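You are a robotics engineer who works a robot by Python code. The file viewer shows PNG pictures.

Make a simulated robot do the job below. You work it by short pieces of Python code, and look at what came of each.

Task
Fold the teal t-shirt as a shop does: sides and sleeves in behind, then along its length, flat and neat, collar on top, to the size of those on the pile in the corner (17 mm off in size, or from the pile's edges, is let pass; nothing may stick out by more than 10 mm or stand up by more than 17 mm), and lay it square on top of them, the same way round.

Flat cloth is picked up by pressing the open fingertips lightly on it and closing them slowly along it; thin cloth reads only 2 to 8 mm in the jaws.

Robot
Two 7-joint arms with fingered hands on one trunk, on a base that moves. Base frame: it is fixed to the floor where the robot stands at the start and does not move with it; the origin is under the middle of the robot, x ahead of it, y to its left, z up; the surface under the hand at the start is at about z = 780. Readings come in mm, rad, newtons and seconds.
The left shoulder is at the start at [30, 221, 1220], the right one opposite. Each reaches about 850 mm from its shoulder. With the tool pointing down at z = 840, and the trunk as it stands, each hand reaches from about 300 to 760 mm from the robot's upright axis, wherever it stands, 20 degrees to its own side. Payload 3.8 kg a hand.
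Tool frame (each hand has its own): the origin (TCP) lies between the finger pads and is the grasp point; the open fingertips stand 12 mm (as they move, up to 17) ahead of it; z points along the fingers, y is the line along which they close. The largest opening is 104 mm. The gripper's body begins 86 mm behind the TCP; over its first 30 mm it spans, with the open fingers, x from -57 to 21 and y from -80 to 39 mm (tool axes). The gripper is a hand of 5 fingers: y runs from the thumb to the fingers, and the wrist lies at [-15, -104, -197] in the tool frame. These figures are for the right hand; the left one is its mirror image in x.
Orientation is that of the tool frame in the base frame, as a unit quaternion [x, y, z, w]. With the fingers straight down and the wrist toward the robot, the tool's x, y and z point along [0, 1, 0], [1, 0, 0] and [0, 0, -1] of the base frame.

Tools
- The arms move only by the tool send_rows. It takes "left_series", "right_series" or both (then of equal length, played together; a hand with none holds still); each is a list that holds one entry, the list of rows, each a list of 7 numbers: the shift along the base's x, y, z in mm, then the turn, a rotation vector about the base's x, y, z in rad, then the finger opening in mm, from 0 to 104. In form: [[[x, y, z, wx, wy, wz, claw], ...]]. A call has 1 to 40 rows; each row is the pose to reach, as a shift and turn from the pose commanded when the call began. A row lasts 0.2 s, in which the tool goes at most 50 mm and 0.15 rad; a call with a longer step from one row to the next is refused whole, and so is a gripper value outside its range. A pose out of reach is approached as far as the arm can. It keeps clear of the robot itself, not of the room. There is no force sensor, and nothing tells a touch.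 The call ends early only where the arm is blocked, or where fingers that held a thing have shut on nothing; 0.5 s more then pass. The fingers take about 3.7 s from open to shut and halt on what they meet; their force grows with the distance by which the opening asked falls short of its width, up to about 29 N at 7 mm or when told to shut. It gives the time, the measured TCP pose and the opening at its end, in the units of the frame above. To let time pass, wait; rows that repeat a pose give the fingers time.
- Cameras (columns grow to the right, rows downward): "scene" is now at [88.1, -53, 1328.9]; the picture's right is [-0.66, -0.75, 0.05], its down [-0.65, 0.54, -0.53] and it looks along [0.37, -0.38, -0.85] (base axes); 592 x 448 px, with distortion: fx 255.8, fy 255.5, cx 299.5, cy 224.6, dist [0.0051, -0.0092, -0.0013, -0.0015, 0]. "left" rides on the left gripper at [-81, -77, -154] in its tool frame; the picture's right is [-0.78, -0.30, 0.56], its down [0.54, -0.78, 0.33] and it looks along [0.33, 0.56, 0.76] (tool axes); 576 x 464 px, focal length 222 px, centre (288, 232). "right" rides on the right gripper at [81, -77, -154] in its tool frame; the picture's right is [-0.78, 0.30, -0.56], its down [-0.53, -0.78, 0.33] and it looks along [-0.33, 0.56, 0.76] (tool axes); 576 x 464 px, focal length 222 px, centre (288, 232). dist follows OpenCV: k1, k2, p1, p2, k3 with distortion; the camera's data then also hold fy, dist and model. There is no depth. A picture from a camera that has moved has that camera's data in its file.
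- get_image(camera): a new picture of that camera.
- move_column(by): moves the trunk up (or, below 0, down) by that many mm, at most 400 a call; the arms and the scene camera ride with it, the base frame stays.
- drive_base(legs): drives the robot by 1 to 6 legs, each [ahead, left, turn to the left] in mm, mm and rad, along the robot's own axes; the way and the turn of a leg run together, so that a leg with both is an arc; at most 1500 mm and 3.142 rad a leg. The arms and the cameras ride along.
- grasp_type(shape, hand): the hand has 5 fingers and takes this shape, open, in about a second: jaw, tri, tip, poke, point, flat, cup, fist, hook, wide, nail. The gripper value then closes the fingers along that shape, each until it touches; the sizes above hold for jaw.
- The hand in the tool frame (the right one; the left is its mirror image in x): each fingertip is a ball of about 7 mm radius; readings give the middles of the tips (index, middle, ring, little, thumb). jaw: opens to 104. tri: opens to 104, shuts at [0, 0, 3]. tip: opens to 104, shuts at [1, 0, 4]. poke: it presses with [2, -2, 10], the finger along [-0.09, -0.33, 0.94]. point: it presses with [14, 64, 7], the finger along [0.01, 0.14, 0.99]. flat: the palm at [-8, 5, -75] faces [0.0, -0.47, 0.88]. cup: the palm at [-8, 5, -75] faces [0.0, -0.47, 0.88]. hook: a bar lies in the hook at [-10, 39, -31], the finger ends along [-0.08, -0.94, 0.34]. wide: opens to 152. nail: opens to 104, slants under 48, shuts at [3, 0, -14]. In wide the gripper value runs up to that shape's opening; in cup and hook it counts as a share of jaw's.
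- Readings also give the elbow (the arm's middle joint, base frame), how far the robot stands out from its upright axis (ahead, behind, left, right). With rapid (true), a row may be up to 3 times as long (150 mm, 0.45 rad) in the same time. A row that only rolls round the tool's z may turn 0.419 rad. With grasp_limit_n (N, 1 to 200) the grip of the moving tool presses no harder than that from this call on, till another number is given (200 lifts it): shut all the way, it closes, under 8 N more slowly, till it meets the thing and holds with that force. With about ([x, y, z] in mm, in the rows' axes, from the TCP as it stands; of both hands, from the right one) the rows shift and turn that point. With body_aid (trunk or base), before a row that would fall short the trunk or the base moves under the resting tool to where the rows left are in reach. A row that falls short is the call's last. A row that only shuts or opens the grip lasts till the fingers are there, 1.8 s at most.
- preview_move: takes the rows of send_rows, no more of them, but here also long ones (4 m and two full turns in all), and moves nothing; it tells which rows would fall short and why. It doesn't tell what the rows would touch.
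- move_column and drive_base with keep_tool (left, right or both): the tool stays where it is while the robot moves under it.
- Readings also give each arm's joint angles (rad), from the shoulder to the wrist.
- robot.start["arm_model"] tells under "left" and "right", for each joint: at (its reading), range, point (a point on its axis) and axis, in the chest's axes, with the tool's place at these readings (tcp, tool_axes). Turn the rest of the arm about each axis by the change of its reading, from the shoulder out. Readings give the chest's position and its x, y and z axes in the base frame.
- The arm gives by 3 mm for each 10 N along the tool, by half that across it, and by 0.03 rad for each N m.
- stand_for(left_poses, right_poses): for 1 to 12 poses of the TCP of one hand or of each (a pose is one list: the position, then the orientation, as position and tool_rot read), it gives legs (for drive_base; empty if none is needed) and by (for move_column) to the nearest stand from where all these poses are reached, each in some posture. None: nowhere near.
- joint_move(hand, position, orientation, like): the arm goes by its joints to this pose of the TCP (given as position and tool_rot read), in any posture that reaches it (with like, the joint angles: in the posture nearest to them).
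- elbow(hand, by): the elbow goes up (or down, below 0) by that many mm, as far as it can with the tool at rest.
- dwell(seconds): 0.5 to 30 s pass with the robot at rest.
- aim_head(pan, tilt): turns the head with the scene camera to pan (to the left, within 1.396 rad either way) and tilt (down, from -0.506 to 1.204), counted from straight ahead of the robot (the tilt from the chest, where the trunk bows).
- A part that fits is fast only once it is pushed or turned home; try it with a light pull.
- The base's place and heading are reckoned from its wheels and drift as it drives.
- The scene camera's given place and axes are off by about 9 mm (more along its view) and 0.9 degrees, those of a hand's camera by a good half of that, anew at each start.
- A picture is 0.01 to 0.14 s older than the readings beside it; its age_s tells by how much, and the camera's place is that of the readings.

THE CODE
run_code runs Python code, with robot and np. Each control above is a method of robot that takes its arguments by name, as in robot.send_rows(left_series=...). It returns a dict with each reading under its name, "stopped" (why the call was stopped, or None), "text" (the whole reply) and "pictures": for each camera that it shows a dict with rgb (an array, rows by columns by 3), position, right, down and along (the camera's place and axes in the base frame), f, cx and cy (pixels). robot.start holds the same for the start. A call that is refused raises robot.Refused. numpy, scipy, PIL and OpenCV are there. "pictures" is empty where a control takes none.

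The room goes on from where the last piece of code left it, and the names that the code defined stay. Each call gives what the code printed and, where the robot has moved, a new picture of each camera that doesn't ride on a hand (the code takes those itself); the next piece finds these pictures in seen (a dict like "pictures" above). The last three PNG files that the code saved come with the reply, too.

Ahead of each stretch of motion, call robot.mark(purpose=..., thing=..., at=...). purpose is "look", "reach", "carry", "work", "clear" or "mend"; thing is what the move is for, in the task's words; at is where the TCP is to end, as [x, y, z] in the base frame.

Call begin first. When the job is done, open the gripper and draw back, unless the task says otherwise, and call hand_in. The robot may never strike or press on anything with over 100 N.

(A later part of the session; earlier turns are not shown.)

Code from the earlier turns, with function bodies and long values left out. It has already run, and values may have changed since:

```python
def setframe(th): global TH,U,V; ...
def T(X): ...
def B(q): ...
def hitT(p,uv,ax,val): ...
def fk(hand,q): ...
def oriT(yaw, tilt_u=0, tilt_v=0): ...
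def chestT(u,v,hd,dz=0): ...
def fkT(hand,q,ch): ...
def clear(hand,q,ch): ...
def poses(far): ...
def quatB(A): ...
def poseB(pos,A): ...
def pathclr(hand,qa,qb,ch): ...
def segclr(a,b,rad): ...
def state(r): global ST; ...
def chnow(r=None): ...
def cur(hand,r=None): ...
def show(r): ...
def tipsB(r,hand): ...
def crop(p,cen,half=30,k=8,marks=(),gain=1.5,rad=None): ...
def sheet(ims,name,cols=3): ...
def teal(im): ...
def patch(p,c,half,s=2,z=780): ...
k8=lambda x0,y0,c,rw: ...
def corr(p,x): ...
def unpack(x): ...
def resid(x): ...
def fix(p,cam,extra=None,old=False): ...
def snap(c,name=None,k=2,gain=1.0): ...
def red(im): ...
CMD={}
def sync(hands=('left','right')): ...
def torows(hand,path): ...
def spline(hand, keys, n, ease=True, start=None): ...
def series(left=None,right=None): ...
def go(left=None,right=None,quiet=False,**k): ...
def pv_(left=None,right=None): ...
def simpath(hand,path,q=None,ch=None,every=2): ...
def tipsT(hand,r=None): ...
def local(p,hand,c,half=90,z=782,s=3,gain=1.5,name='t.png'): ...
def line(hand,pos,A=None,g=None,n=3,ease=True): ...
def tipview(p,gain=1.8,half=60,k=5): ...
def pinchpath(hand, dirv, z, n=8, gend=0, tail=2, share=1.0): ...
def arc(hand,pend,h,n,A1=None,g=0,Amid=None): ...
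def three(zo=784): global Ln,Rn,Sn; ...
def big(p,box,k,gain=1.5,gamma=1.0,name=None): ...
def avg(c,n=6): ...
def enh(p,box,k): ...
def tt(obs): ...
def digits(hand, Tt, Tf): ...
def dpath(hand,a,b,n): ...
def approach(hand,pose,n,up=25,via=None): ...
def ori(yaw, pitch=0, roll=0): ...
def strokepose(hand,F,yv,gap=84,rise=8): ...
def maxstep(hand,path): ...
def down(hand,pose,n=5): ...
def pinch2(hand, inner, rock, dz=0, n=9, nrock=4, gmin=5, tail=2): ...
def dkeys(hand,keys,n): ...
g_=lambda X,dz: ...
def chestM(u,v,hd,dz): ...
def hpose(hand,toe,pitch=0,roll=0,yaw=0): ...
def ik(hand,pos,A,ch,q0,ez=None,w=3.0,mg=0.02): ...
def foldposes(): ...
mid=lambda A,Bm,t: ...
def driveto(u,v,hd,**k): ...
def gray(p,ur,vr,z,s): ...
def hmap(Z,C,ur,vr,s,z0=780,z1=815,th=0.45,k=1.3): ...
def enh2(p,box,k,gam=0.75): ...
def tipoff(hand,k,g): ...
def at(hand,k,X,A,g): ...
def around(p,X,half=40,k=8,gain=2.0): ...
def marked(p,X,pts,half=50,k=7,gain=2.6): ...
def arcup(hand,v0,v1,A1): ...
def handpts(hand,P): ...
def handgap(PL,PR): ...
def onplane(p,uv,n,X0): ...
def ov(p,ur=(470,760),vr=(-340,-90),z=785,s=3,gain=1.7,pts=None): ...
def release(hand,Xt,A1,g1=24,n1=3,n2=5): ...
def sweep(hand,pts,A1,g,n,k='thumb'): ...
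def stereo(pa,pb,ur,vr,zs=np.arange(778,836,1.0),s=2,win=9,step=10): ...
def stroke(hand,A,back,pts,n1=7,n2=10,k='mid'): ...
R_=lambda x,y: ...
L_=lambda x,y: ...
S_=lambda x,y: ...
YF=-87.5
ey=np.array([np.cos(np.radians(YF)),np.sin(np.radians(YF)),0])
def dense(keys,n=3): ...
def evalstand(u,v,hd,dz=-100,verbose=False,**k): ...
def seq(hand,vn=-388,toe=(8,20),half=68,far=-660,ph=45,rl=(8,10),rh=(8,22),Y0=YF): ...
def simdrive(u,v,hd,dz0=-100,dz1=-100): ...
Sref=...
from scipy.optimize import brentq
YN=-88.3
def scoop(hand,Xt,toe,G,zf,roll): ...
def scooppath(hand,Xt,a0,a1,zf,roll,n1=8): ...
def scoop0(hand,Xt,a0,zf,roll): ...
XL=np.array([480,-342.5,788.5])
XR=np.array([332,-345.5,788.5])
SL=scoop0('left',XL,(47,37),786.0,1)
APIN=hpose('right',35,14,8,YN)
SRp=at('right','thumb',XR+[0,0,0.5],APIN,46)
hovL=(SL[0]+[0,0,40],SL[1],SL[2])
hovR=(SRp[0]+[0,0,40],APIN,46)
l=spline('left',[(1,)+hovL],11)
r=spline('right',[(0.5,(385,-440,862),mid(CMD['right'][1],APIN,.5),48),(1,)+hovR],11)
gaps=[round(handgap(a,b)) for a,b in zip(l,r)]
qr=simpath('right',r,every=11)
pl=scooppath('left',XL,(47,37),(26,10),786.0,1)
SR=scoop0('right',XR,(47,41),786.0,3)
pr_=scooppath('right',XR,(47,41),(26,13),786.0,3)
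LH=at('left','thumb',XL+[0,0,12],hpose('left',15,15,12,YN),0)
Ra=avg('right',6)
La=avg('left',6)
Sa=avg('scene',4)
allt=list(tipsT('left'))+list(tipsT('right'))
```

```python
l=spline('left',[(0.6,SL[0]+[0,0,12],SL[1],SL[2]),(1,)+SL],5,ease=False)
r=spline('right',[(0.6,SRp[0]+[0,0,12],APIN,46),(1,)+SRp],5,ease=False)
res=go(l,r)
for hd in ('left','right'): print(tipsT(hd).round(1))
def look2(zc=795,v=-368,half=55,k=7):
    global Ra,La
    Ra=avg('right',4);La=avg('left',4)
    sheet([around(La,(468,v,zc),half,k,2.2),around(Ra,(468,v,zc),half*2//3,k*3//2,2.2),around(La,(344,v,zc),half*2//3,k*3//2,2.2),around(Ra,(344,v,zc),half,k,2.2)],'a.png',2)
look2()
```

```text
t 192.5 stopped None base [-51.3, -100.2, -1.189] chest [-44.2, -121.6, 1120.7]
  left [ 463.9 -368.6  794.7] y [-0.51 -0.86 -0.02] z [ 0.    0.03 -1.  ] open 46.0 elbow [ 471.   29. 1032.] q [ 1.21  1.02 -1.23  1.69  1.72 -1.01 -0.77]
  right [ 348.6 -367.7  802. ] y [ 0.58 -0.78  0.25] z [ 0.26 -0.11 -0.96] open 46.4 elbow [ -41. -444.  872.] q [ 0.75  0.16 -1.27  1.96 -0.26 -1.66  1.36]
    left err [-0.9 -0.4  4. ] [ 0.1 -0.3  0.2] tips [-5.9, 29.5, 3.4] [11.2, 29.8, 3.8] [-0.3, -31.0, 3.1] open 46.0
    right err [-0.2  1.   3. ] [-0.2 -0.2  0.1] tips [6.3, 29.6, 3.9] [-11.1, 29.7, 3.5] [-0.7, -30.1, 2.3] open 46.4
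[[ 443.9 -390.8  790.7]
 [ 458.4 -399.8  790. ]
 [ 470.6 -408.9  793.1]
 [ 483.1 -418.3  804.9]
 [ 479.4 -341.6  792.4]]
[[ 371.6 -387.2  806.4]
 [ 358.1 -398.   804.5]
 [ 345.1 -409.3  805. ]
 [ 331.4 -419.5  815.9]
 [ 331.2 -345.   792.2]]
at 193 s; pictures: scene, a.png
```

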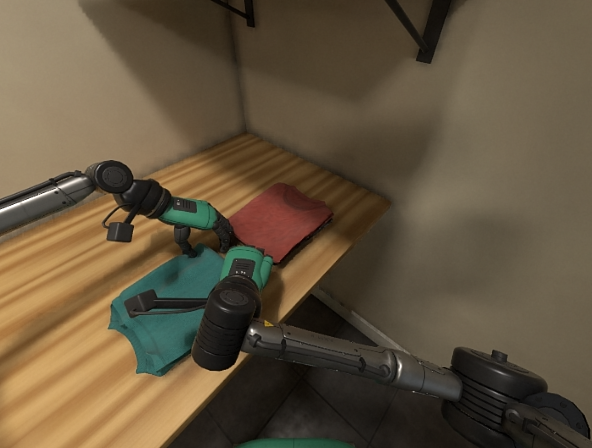

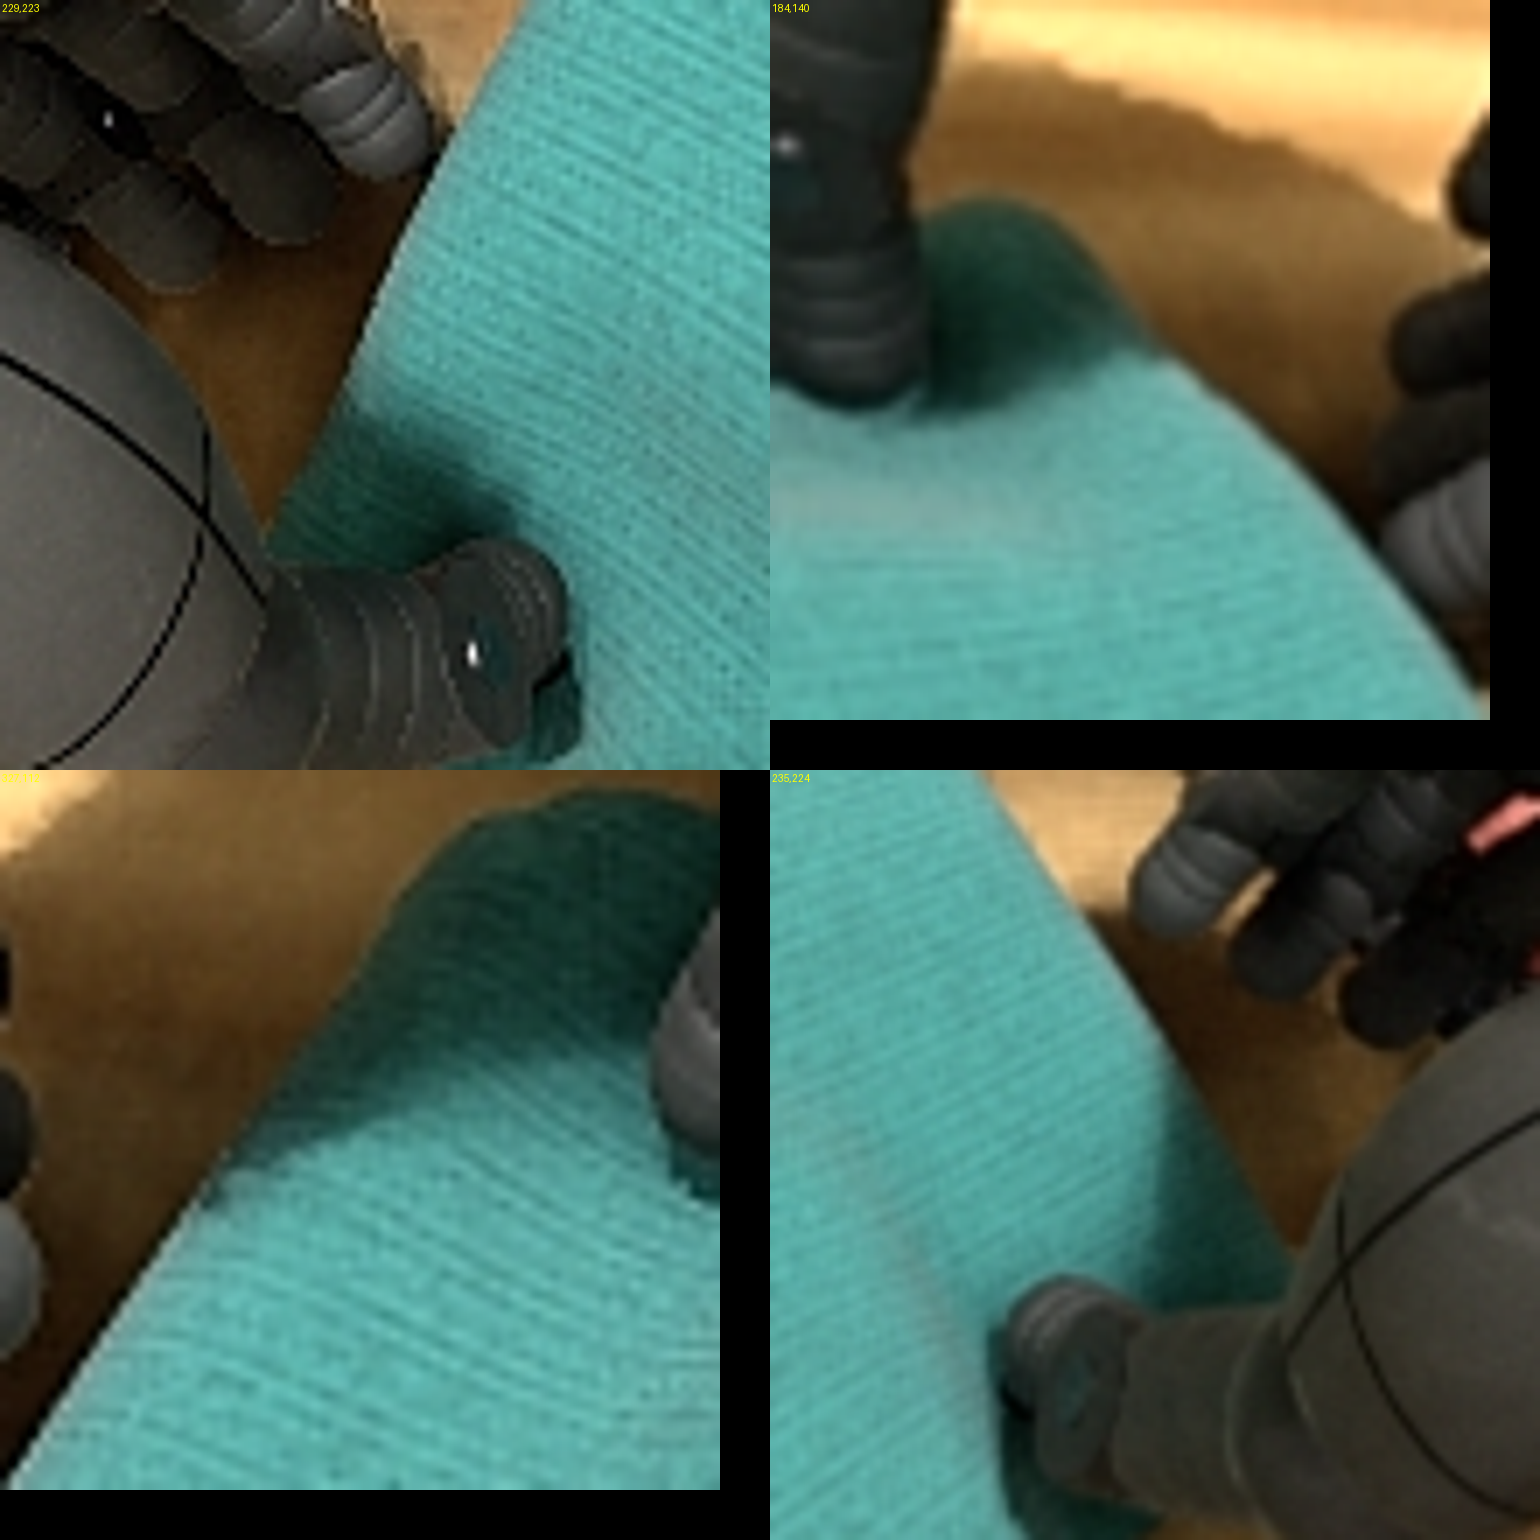

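```python
XL=np.array([480,-342.3,790.3])
l=[scoop0('left',XL,(47,37),785.0,1)]+scooppath('left',XL,(47,37),(26,10),785.0,1)
print(maxstep('left',l),[round(p[2],1) for p in l])
robot.mark(purpose='reach',thing='fold end of the folded teal t-shirt',at=[float(x) for x in B(np.array([478,-352,794.]))])
res=go(l,None,grasp_limit_n=15); print(tipsT('left').round(1))
look2()
```

```text
(np.float64(2.4), 0.098) [np.float64(45.2), np.float64(41.1), np.float64(36.9), np.float64(32.8), np.float64(28.7), np.float64(24.6), np.float64(20.6), np.float64(16.7), np.float64(12.9)]
t 195.0 stopped None base [-51.3, -100.3, -1.189] chest [-43.7, -122.3, 1120.5]
  left [ 476.9 -356.5  793.2] y [-0.12 -0.98 -0.14] z [-0.    0.14 -0.99] open 16.9 elbow [ 472.   41. 1044.] q [ 1.27  1.08 -1.3   1.81  1.41 -0.97 -0.17]
  right [ 349.3 -368.4  802.2] y [ 0.58 -0.78  0.24] z [ 0.26 -0.11 -0.96] open 46.6 elbow [ -41. -444.  872.] q [ 0.75  0.16 -1.26  1.96 -0.25 -1.66  1.36]
    left err [-1.5 -0.4  2.1] [-0.4  0.1 -0.3] tips [-6.2, 13.9, 3.1] [11.3, 13.7, 3.1] [-1.7, -5.1, -0.4] open 16.9
[[ 469.  -368.9  788.3]
 [ 486.4 -370.9  788. ]
 [ 501.7 -371.2  789.8]
 [ 518.5 -376.8  802.4]
 [ 475.8 -351.3  794.3]]
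at 195 s; pictures: scene, a.png
```

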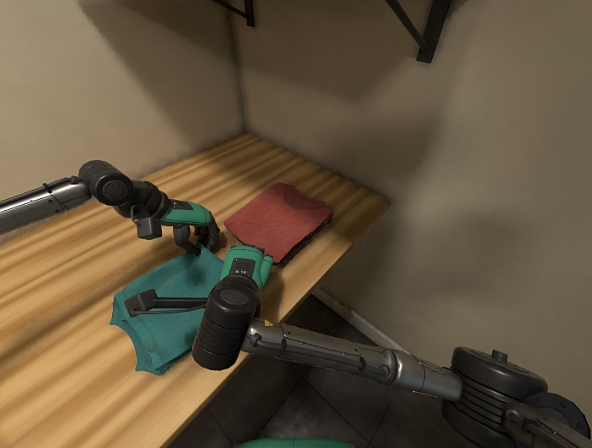

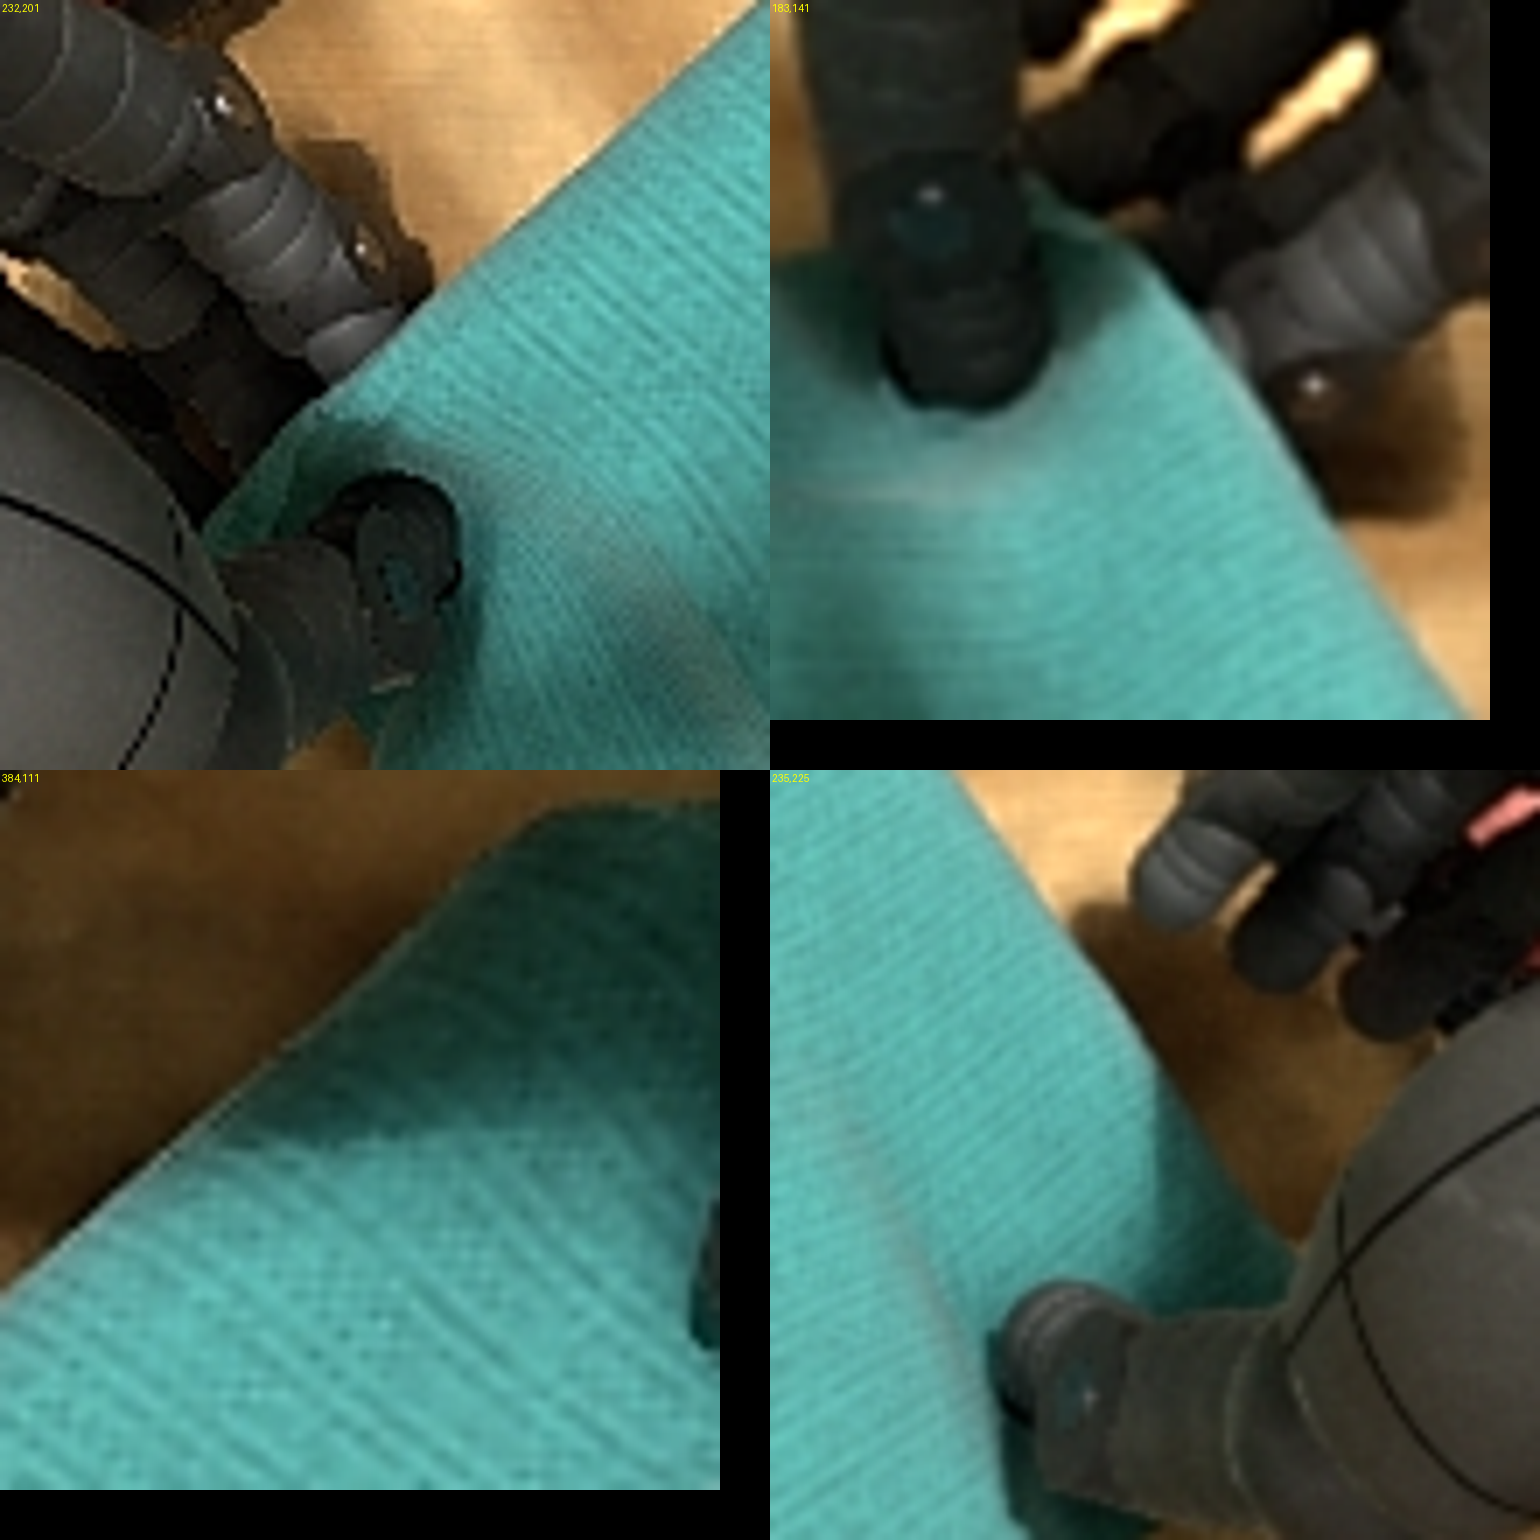

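```python
p0,A0,g0=CMD['left']
ALh=hpose('left',12,8,9,YN)
l=[(p0+[0,0,0.5],mid(A0,ALh,0.15),6),(p0+[0,0,1.5],mid(A0,ALh,0.3),0),(p0+[0,0,2.5],mid(A0,ALh,0.45),0),(p0+[0,0,3.5],mid(A0,ALh,0.6),0),(p0+[0,0,6],mid(A0,ALh,0.8),0),(p0+[0,0,9],ALh,0)]
XR=np.array([332,-345.5,790.2]); SR=scoop0('right',XR,(47,38),785.0,3); print(SR[2])
A0r=CMD['right'][1]
r=[at('right','thumb',XR+[0,0,-1.0*(1-i/6)],mid(A0r,SR[1],i/6),46) for i in range(1,7)]
print([round(handgap(a,b)) for a,b in zip(l,r)],maxstep('left',l),maxstep('right',r))
res=go(l,r,grasp_limit_n=15)
for hd in ('left','right'): print(tipsT(hd).round(1))
look2(800)
```

```text
45.841499815019574
[36, 29, 24, 20, 20, 23] (np.float64(3.0), 0.065) (np.float64(1.4), 0.053)
t 196.7 stopped None base [-51.3, -100.3, -1.189] chest [-43.0, -122.5, 1120.1]
  left [ 478.2 -355.6  800.1] y [-0.18 -0.97  0.14] z [-0.18 -0.11 -0.98] open 10.9 elbow [ 463.   76. 1040.] q [ 1.1   1.18 -1.18  1.76  1.85 -0.76 -0.6 ]
  right [ 350.3 -370.2  793.4] y [ 0.57 -0.82 -0.06] z [ 0.01  0.08 -1.  ] open 47.2 elbow [  -8. -430.  880.] q [ 0.78  0.04 -1.1   1.82  0.02 -1.81  1.24]
    left err [-0.2  0.5  0. ] [ 0.1 -0.2 -0.2] tips [-6.6, 13.5, 3.5] [12.4, 12.8, 3.4] [-1.8, -5.0, 0.9] open 10.9
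    right err [1.  0.2 2.2] [0.  0.  0.2] tips [6.3, 29.6, 3.9] [-11.1, 29.7, 3.5] [-0.1, -32.2, 2.4] open 47.2
[[ 468.7 -367.8  799.5]
 [ 487.2 -370.9  796.6]
 [ 503.4 -370.5  796.5]
 [ 520.2 -373.   806.3]
 [ 477.2 -350.5  798.8]]
[[ 372.5 -390.5  788.1]
 [ 358.3 -400.6  787.6]
 [ 345.1 -411.6  789.2]
 [ 333.9 -423.6  801. ]
 [ 331.7 -343.8  792.9]]
at 197 s; pictures: scene, a.png
```

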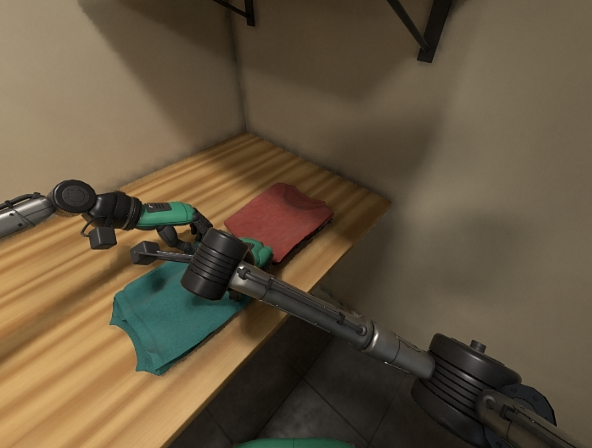

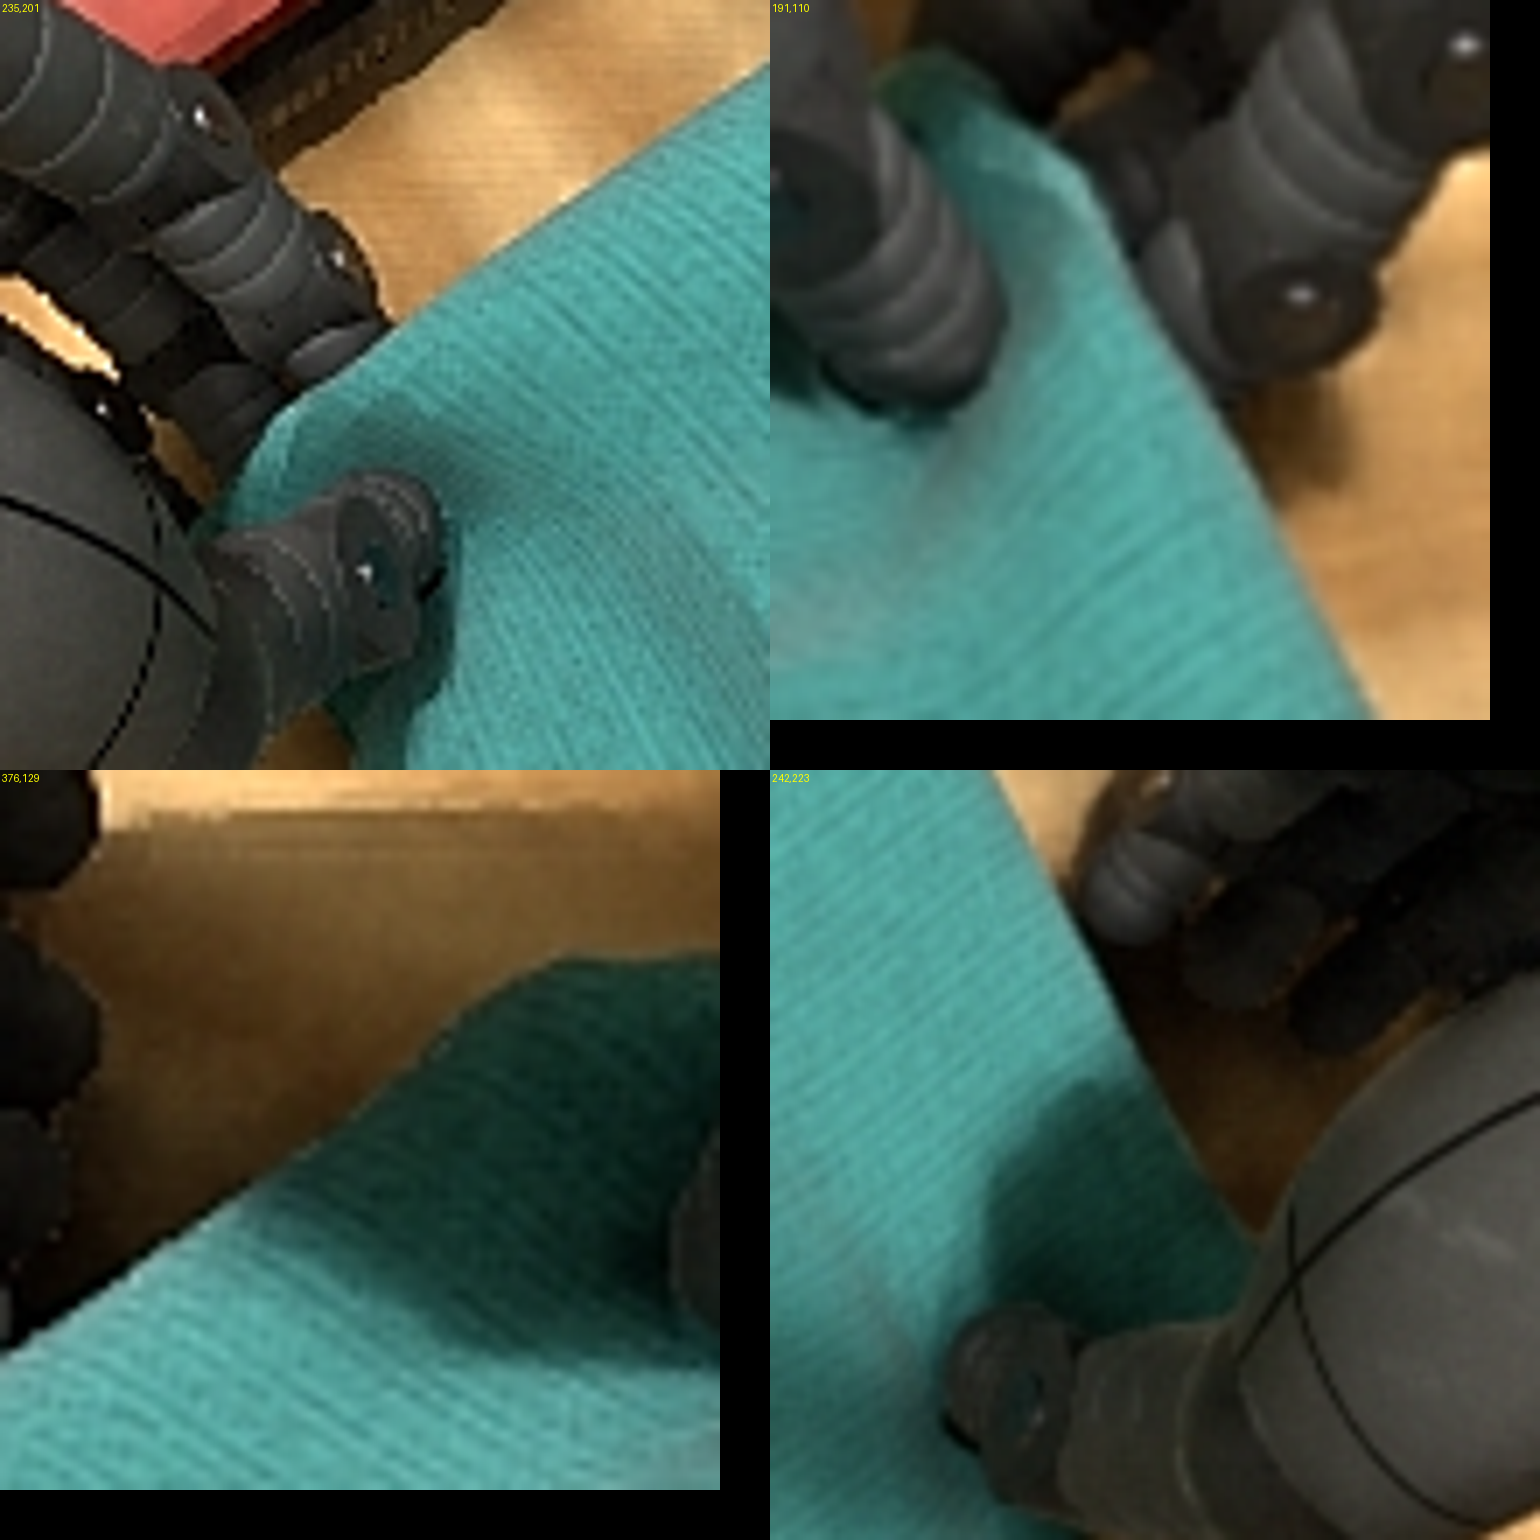

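```python
r=scooppath('right',XR,(47,38),(26,14),785.0,3)
pe,Ae,ge=r[-1]; ARh=hpose('right',18,8,12,YN)
r+=[(pe+[0,0,0.3],mid(Ae,ARh,0.12),6),(pe+[0,0,1.0],mid(Ae,ARh,0.25),0),(pe+[0,0,2.0],mid(Ae,ARh,0.4),0),(pe+[0,0,3.0],mid(Ae,ARh,0.55),0),(pe+[0,0,5.5],mid(Ae,ARh,0.8),0),(pe+[0,0,9],ARh,0)]
ALh2=hpose('left',14,16,15,YN)
l=line('left',CMD['left'][0]+[0,0,2],ALh2,0,n=6); l+=[l[-1]]*(len(r)-6)
gaps=[round(handgap(a,b)) for a,b in zip(l,r)]; print(gaps,maxstep('left',l),maxstep('right',r))
o=pv_(l,r); simpath('right',r)
if min(gaps)>15 and 'every row is in reach' in o['text']:
    res=go(l,r,grasp_limit_n=15)
    for hd in ('left','right'): print(tipsT(hd).round(1))
    look2(800,-362)
```

```text
[26, 31, 36, 41, 45, 47, 45, 44, 46, 48, 52, 56, 63, 69] (np.float64(0.4), 0.037) (np.float64(3.5), 0.077)
every row is in reach
left fingertips at the last pose, as now bent (base frame): [[314.0, -506.0, 804.0], [329.0, -516.0, 800.0], [344.0, -522.0, 797.0], [360.0, -530.0, 806.0], [329.0, -493.0, 800.0]]
right fingertips at the last pose, as now bent (base frame): [[200.0, -483.0, 802.0], [183.0, -484.0, 798.0], [166.0, -485.0, 798.0], [148.0, -485.0, 808.0], [194.0, -422.0, 793.0]]
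1 [ 0.77  0.03 -1.1   1.81  0.01 -1.83  1.27] 0.0 elbow [  -8. -426.  878.] wrist [ 276. -305.  994.] clr 207
3 [ 0.76  0.02 -1.1   1.81 -0.01 -1.87  1.31] 0.0 elbow [  -6. -420.  877.] wrist [ 277. -300.  995.] clr 209
5 [ 0.75 -0.01 -1.09  1.8  -0.03 -1.92  1.36] 0.0 elbow [  -2. -413.  875.] wrist [ 281. -296.  997.] clr 210
7 [ 0.73 -0.05 -1.07  1.77 -0.06 -1.98  1.44] 0.0 elbow [   4. -403.  874.] wrist [ 287. -292.  999.] clr 210
9 [ 0.73 -0.02 -1.11  1.81 -0.11 -1.95  1.47] 0.0 elbow [  -5. -406.  871.] wrist [ 275. -282.  993.] clr 220
11 [ 0.72  0.02 -1.16  1.86 -0.18 -1.91  1.51] 0.0 elbow [ -14. -411.  868.] wrist [ 261. -271.  985.] clr 233
13 [ 0.71  0.07 -1.24  1.92 -0.28 -1.87  1.57] 0.0 elbow [ -25. -418.  866.] wrist [ 240. -256.  974.] clr 251
t 200.0 stopped None base [-51.3, -100.3, -1.189] chest [-43.1, -122.8, 1120.0]
  left [ 477.6 -355.9  802.4] y [-0.2  -0.94  0.27] z [-0.3  -0.2  -0.93] open 9.2 elbow [ 459.   78. 1030.] q [ 1.02  1.17 -1.12  1.66  2.17 -0.78 -0.91]
  right [ 337.  -358.6  800.1] y [ 0.34 -0.93  0.14] z [ 0.24 -0.06 -0.97] open 9.8 elbow [ -24. -424.  869.] q [ 0.74  0.07 -1.26  1.92 -0.26 -1.87  1.6 ]
    left err [-0.8  0.2  0.3] [ 0.1 -0.3  0.1] tips [-7.0, 12.8, 3.7] [11.3, 13.5, 4.0] [-1.9, -5.2, 1.2] open 9.2
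    right err [ 0.5  0.9 -0.1] [ 0.1 -0.2  0.2] tips [6.7, 13.1, 4.1] [-10.7, 12.5, 3.8] [1.5, -7.3, 0.5] open 9.8
[[ 467.4 -366.8  804.2]
 [ 484.2 -372.5  799.6]
 [ 502.  -371.   796.6]
 [ 519.8 -374.5  804.7]
 [ 476.6 -350.7  800.3]]
[[ 348.5 -368.6  799.3]
 [ 332.4 -374.3  795.9]
 [ 314.4 -374.7  795.3]
 [ 298.2 -382.1  803.6]
 [ 336.  -351.3  798.9]]
at 200 s; pictures: scene, a.png
```

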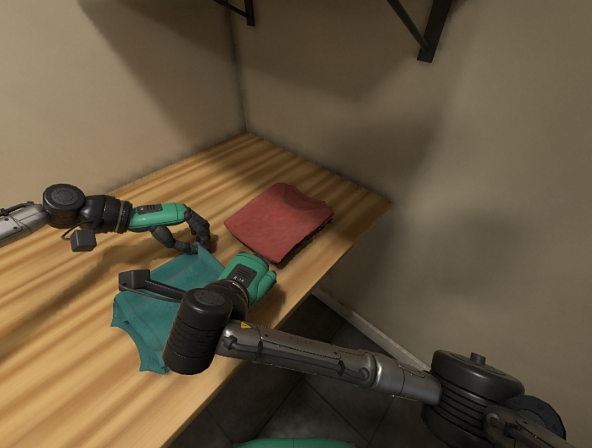

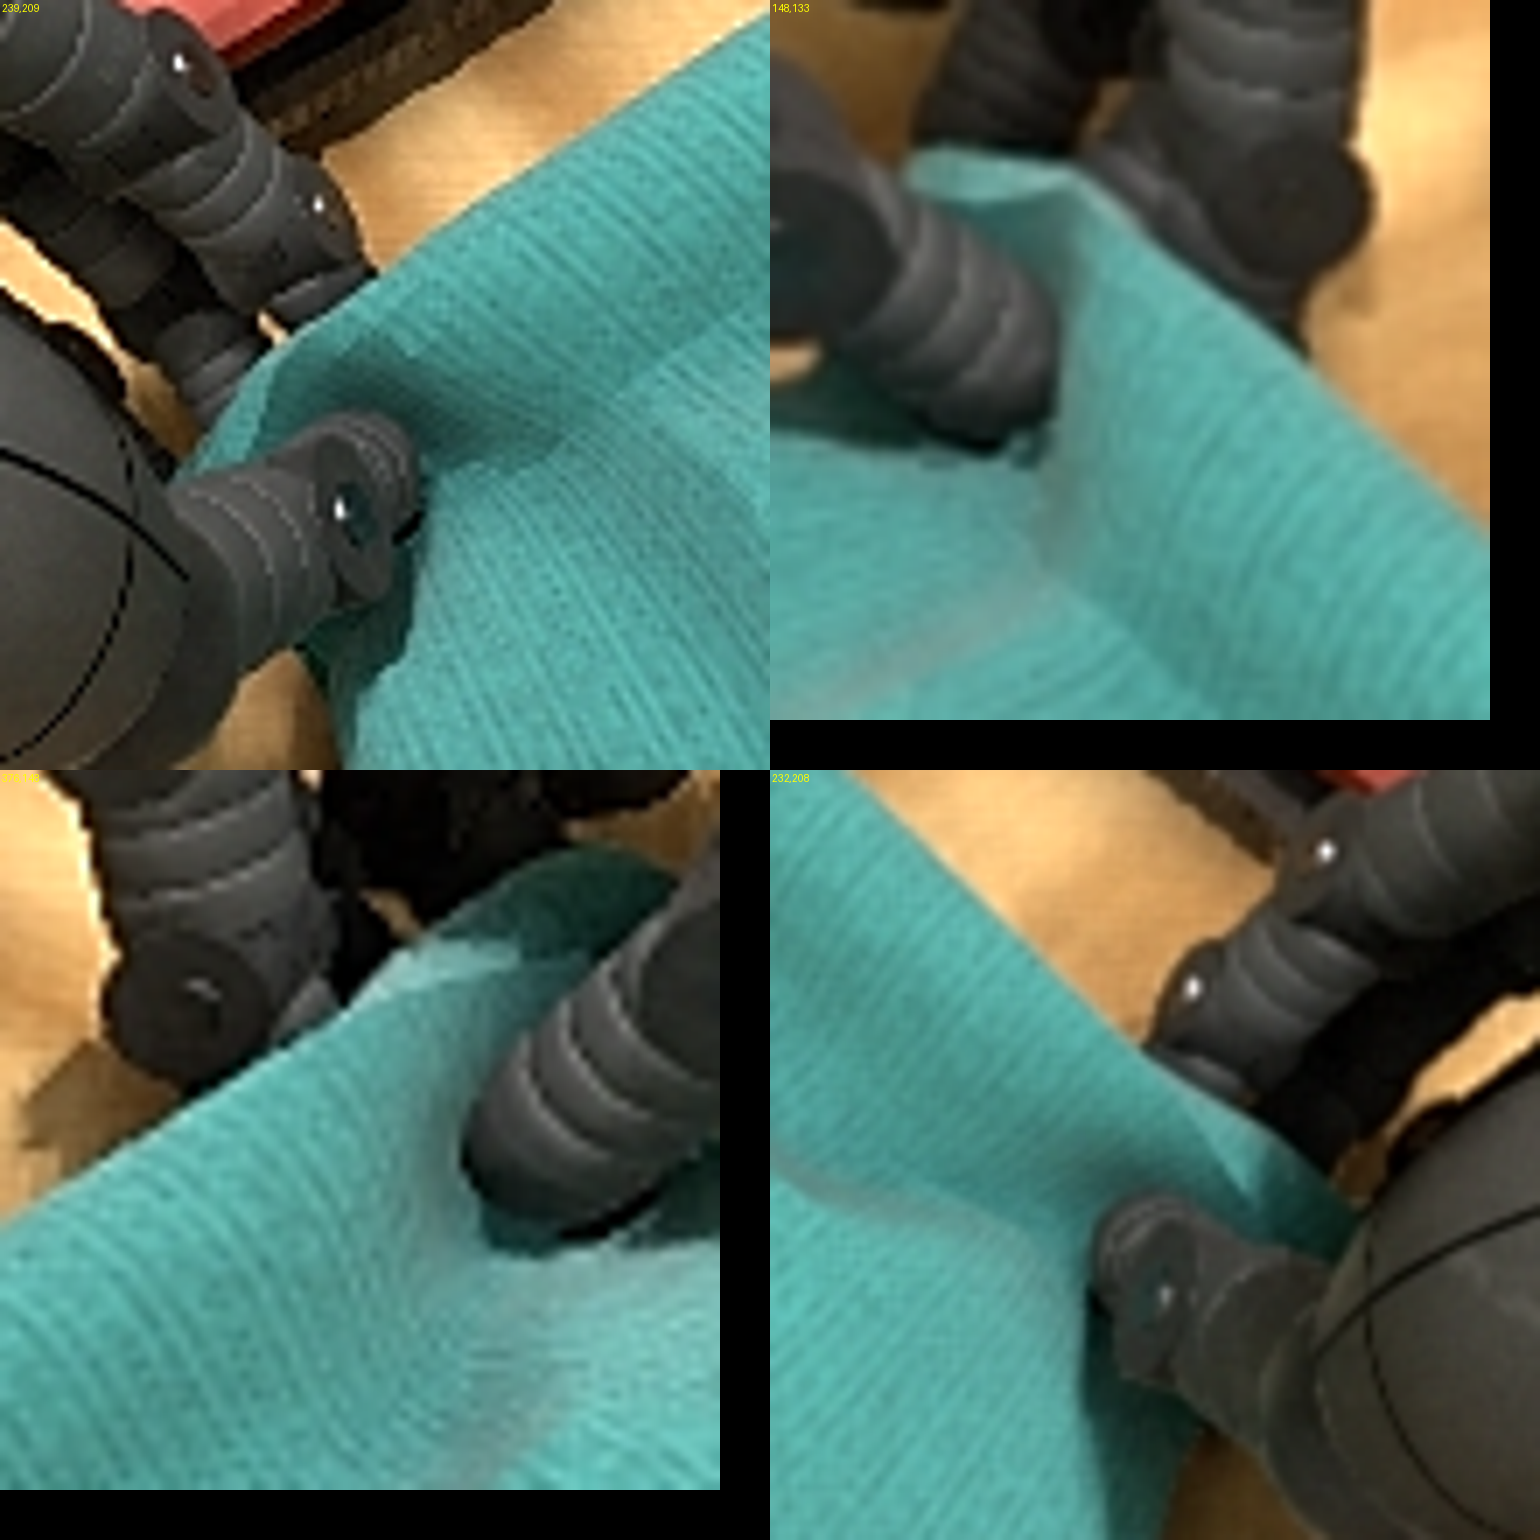

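```python
def pair(v,z,pitch,uc=None,half=73,toe=(12,20),roll=(10,15),Y=YF,dzl=0,dvl=0):
    uc=408+(v+431)*ey[0]/ey[1] if uc is None else uc
    e=np.array([-np.sin(np.radians(Y)),np.cos(np.radians(Y)),0]); c=np.array([uc,v,z])
    return {'left':(c+half*e+[0,dvl,dzl],hpose('left',toe[0],pitch,roll[0],Y),0),'right':(c-half*e,hpose('right',toe[1],pitch,roll[1],Y),0)}
def both(keys,n,ease=True,start=None):
    return [spline(hd,[(t,)+P[hd] for t,P in keys],n,ease,start=start[hd] if start else None) for hd in ('left','right')]
l,r=both([(0.3,pair(-358,865,12,407,72,toe=(13,22),roll=(13,15))),(0.65,pair(-372,950,22,407,73,toe=(12,24),roll=(11,17))),(1,pair(-400,1028,35,407,73,toe=(12,24),roll=(10,17)))],14)
gaps=[round(handgap(a,b)) for a,b in zip(l,r)]; print(gaps,maxstep('left',l),maxstep('right',r))
o=pv_(l,r); qr=simpath('right',r); ql=simpath('left',l,every=4)
l2,r2=both([(0.4,pair(-500,1032,45)),(1,pair(-670,1025,45))],12,start={'left':l[-1],'right':r[-1]})
o=pv_(l+l2,r+r2); simpath('right',r2,q=qr,every=3); simpath('left',l2,q=ql,every=3);
```

```text
[71, 72, 75, 77, 81, 86, 91, 95, 99, 103, 106, 108, 110, 111] (np.float64(22.5), 0.054) (np.float64(22.4), 0.053)
every row is in reach
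left fingertips at the last pose, as now bent (base frame): [[302.0, -544.0, 1034.0], [317.0, -554.0, 1031.0], [334.0, -559.0, 1028.0], [351.0, -563.0, 1037.0], [315.0, -533.0, 1025.0]]
right fingertips at the last pose, as now bent (base frame): [[185.0, -504.0, 1034.0], [168.0, -509.0, 1030.0], [151.0, -507.0, 1025.0], [133.0, -506.0, 1032.0], [178.0, -488.0, 1024.0]]
1 [ 0.76  0.08 -1.25  1.97 -0.25 -1.89  1.56] 0.0 elbow [ -22. -430.  873.] wrist [ 232. -257.  990.] clr 237
3 [ 0.79  0.1  -1.24  2.05 -0.24 -1.9   1.52] 0.0 elbow [ -19. -439.  879.] wrist [ 221. -259. 1015.] clr 216
5 [ 0.85  0.09 -1.23  2.12 -0.25 -1.94  1.47] 0.0 elbow [ -10. -448.  889.] wrist [ 210. -257. 1044.] clr 197
7 [ 0.92  0.09 -1.21  2.18 -0.27 -1.97  1.42] 0.0 elbow [   1. -460.  904.] wrist [ 199. -258. 1073.] clr 167
9 [ 0.96  0.08 -1.18  2.21 -0.33 -1.99  1.32] 0.0 elbow [  10. -463.  912.] wrist [ 192. -258. 1095.] clr 133
11 [ 1.01  0.08 -1.17  2.23 -0.37 -1.99  1.27] 0.0 elbow [  16. -471.  923.] wrist [ 187. -260. 1110.] clr 105
13 [ 1.05  0.09 -1.16  2.24 -0.39 -1.98  1.24] 0.0 elbow [  18. -479.  933.] wrist [ 184. -264. 1119.] clr 86
3 [ 1.13  1.22 -1.12  1.76  2.05 -0.83 -0.68] 0.0 elbow [ 462.   85. 1051.] wrist [ 565. -225. 1013.] clr 240
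7 [ 1.19  1.3  -1.04  1.85  2.13 -0.8  -0.64] 0.0 elbow [ 460.  101. 1071.] wrist [ 560. -213. 1078.] clr 172
11 [ 1.21  1.3  -0.94  1.86  2.27 -0.73 -0.71] 0.0 elbow [ 460.  102. 1075.] wrist [ 560. -209. 1116.] clr 113
every row is in reach
left fingertips at the last pose, as now bent (base frame): [[221.0, -800.0, 1033.0], [236.0, -811.0, 1030.0], [252.0, -816.0, 1027.0], [270.0, -819.0, 1035.0], [233.0, -791.0, 1021.0]]
right fingertips at the last pose, as now bent (base frame): [[103.0, -761.0, 1033.0], [85.0, -765.0, 1029.0], [68.0, -762.0, 1025.0], [50.0, -759.0, 1032.0], [96.0, -747.0, 1020.0]]
2 [ 1.06  0.21 -1.13  2.23 -0.41 -1.88  1.24] 0.0 elbow [  -6. -503.  938.] wrist [ 191. -300. 1106.] clr 74
5 [ 1.07  0.37 -1.07  2.17 -0.39 -1.7   1.27] 0.0 elbow [ -46. -530.  946.] wrist [ 200. -365. 1090.] clr 77
8 [ 1.06  0.51 -0.96  2.07 -0.27 -1.47  1.29] 0.0 elbow [ -81. -549.  957.] wrist [ 204. -448. 1087.] clr 79
11 [ 1.08  0.57 -0.91  1.95 -0.2  -1.3   1.3 ] 0.0 elbow [ -98. -558.  966.] wrist [ 206. -508. 1083.] clr 84
2 [ 1.22  1.13 -0.93  1.75  2.28 -0.65 -0.78] 0.0 elbow [ 471.   57. 1054.] wrist [ 564. -254. 1110.] clr 77
5 [ 1.27  0.87 -0.95  1.52  2.25 -0.62 -0.85] 0.0 elbow [ 474.  -15. 1033.] wrist [ 568. -325. 1093.] clr 76
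8 [ 1.39  0.58 -1.    1.17  2.21 -0.66 -0.92] 0.0 elbow [ 460. -103. 1036.] wrist [ 571. -408. 1091.] clr 78
11 [ 1.48  0.31 -0.98  0.78  2.23 -0.74 -1.07] 0.0 elbow [ 428. -175. 1053.] wrist [ 574. -468. 1087.] clr 81
at 200 s; pictures: scene
```

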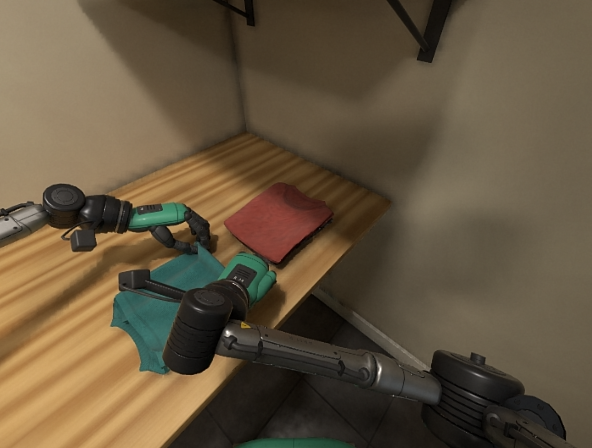

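```python
l,r=both([(1,pair(-359,885,14,407,72.5,toe=(13,22),roll=(12,15)))],6)
robot.mark(purpose='carry',thing='folded teal t-shirt onto the pile',at=[float(x) for x in B(np.array([409,-460,828.]))])
res=go(l,r,grasp_limit_n=15)
Ra=avg('right',3);La=avg('left',3);Sa=avg('scene',3)
sheet([crop(La,(370,280),170,2,gain=1.8).resize((780,780)),crop(Ra,(200,280),170,2,gain=1.8).resize((780,780))],'a.png',2)
crop(Sa,(190,285),100,5,gain=1.5).save('b.png')
```

```text
t 201.8 stopped None base [-51.3, -100.3, -1.189] chest [-43.1, -122.7, 1120.0]
  left [ 479.3 -355.5  885.8] y [-0.18 -0.95  0.24] z [-0.25 -0.2  -0.95] open 8.5 elbow [ 461.   93. 1061.] q [ 1.16  1.26 -1.07  1.82  2.04 -0.84 -0.62]
  right [ 334.6 -362.4  885. ] y [ 0.4  -0.88  0.24] z [ 0.33 -0.11 -0.94] open 7.9 elbow [  -9. -445.  888.] q [ 0.84  0.08 -1.23  2.1  -0.25 -1.95  1.48]
    left err [-0.1  0.3  0.8] [-0.  -0.1  0. ] tips [-7.0, 12.8, 3.7] [10.9, 11.6, 3.5] [-1.9, -5.2, 1.2] open 8.5
    right err [ 0.1 -0.2  0. ] [-0.1  0.1  0. ] tips [5.8, 13.0, 4.9] [-10.6, 11.7, 3.9] [2.9, -5.4, 1.2] open 7.9
at 202 s; pictures: scene, a.png, b.png
```

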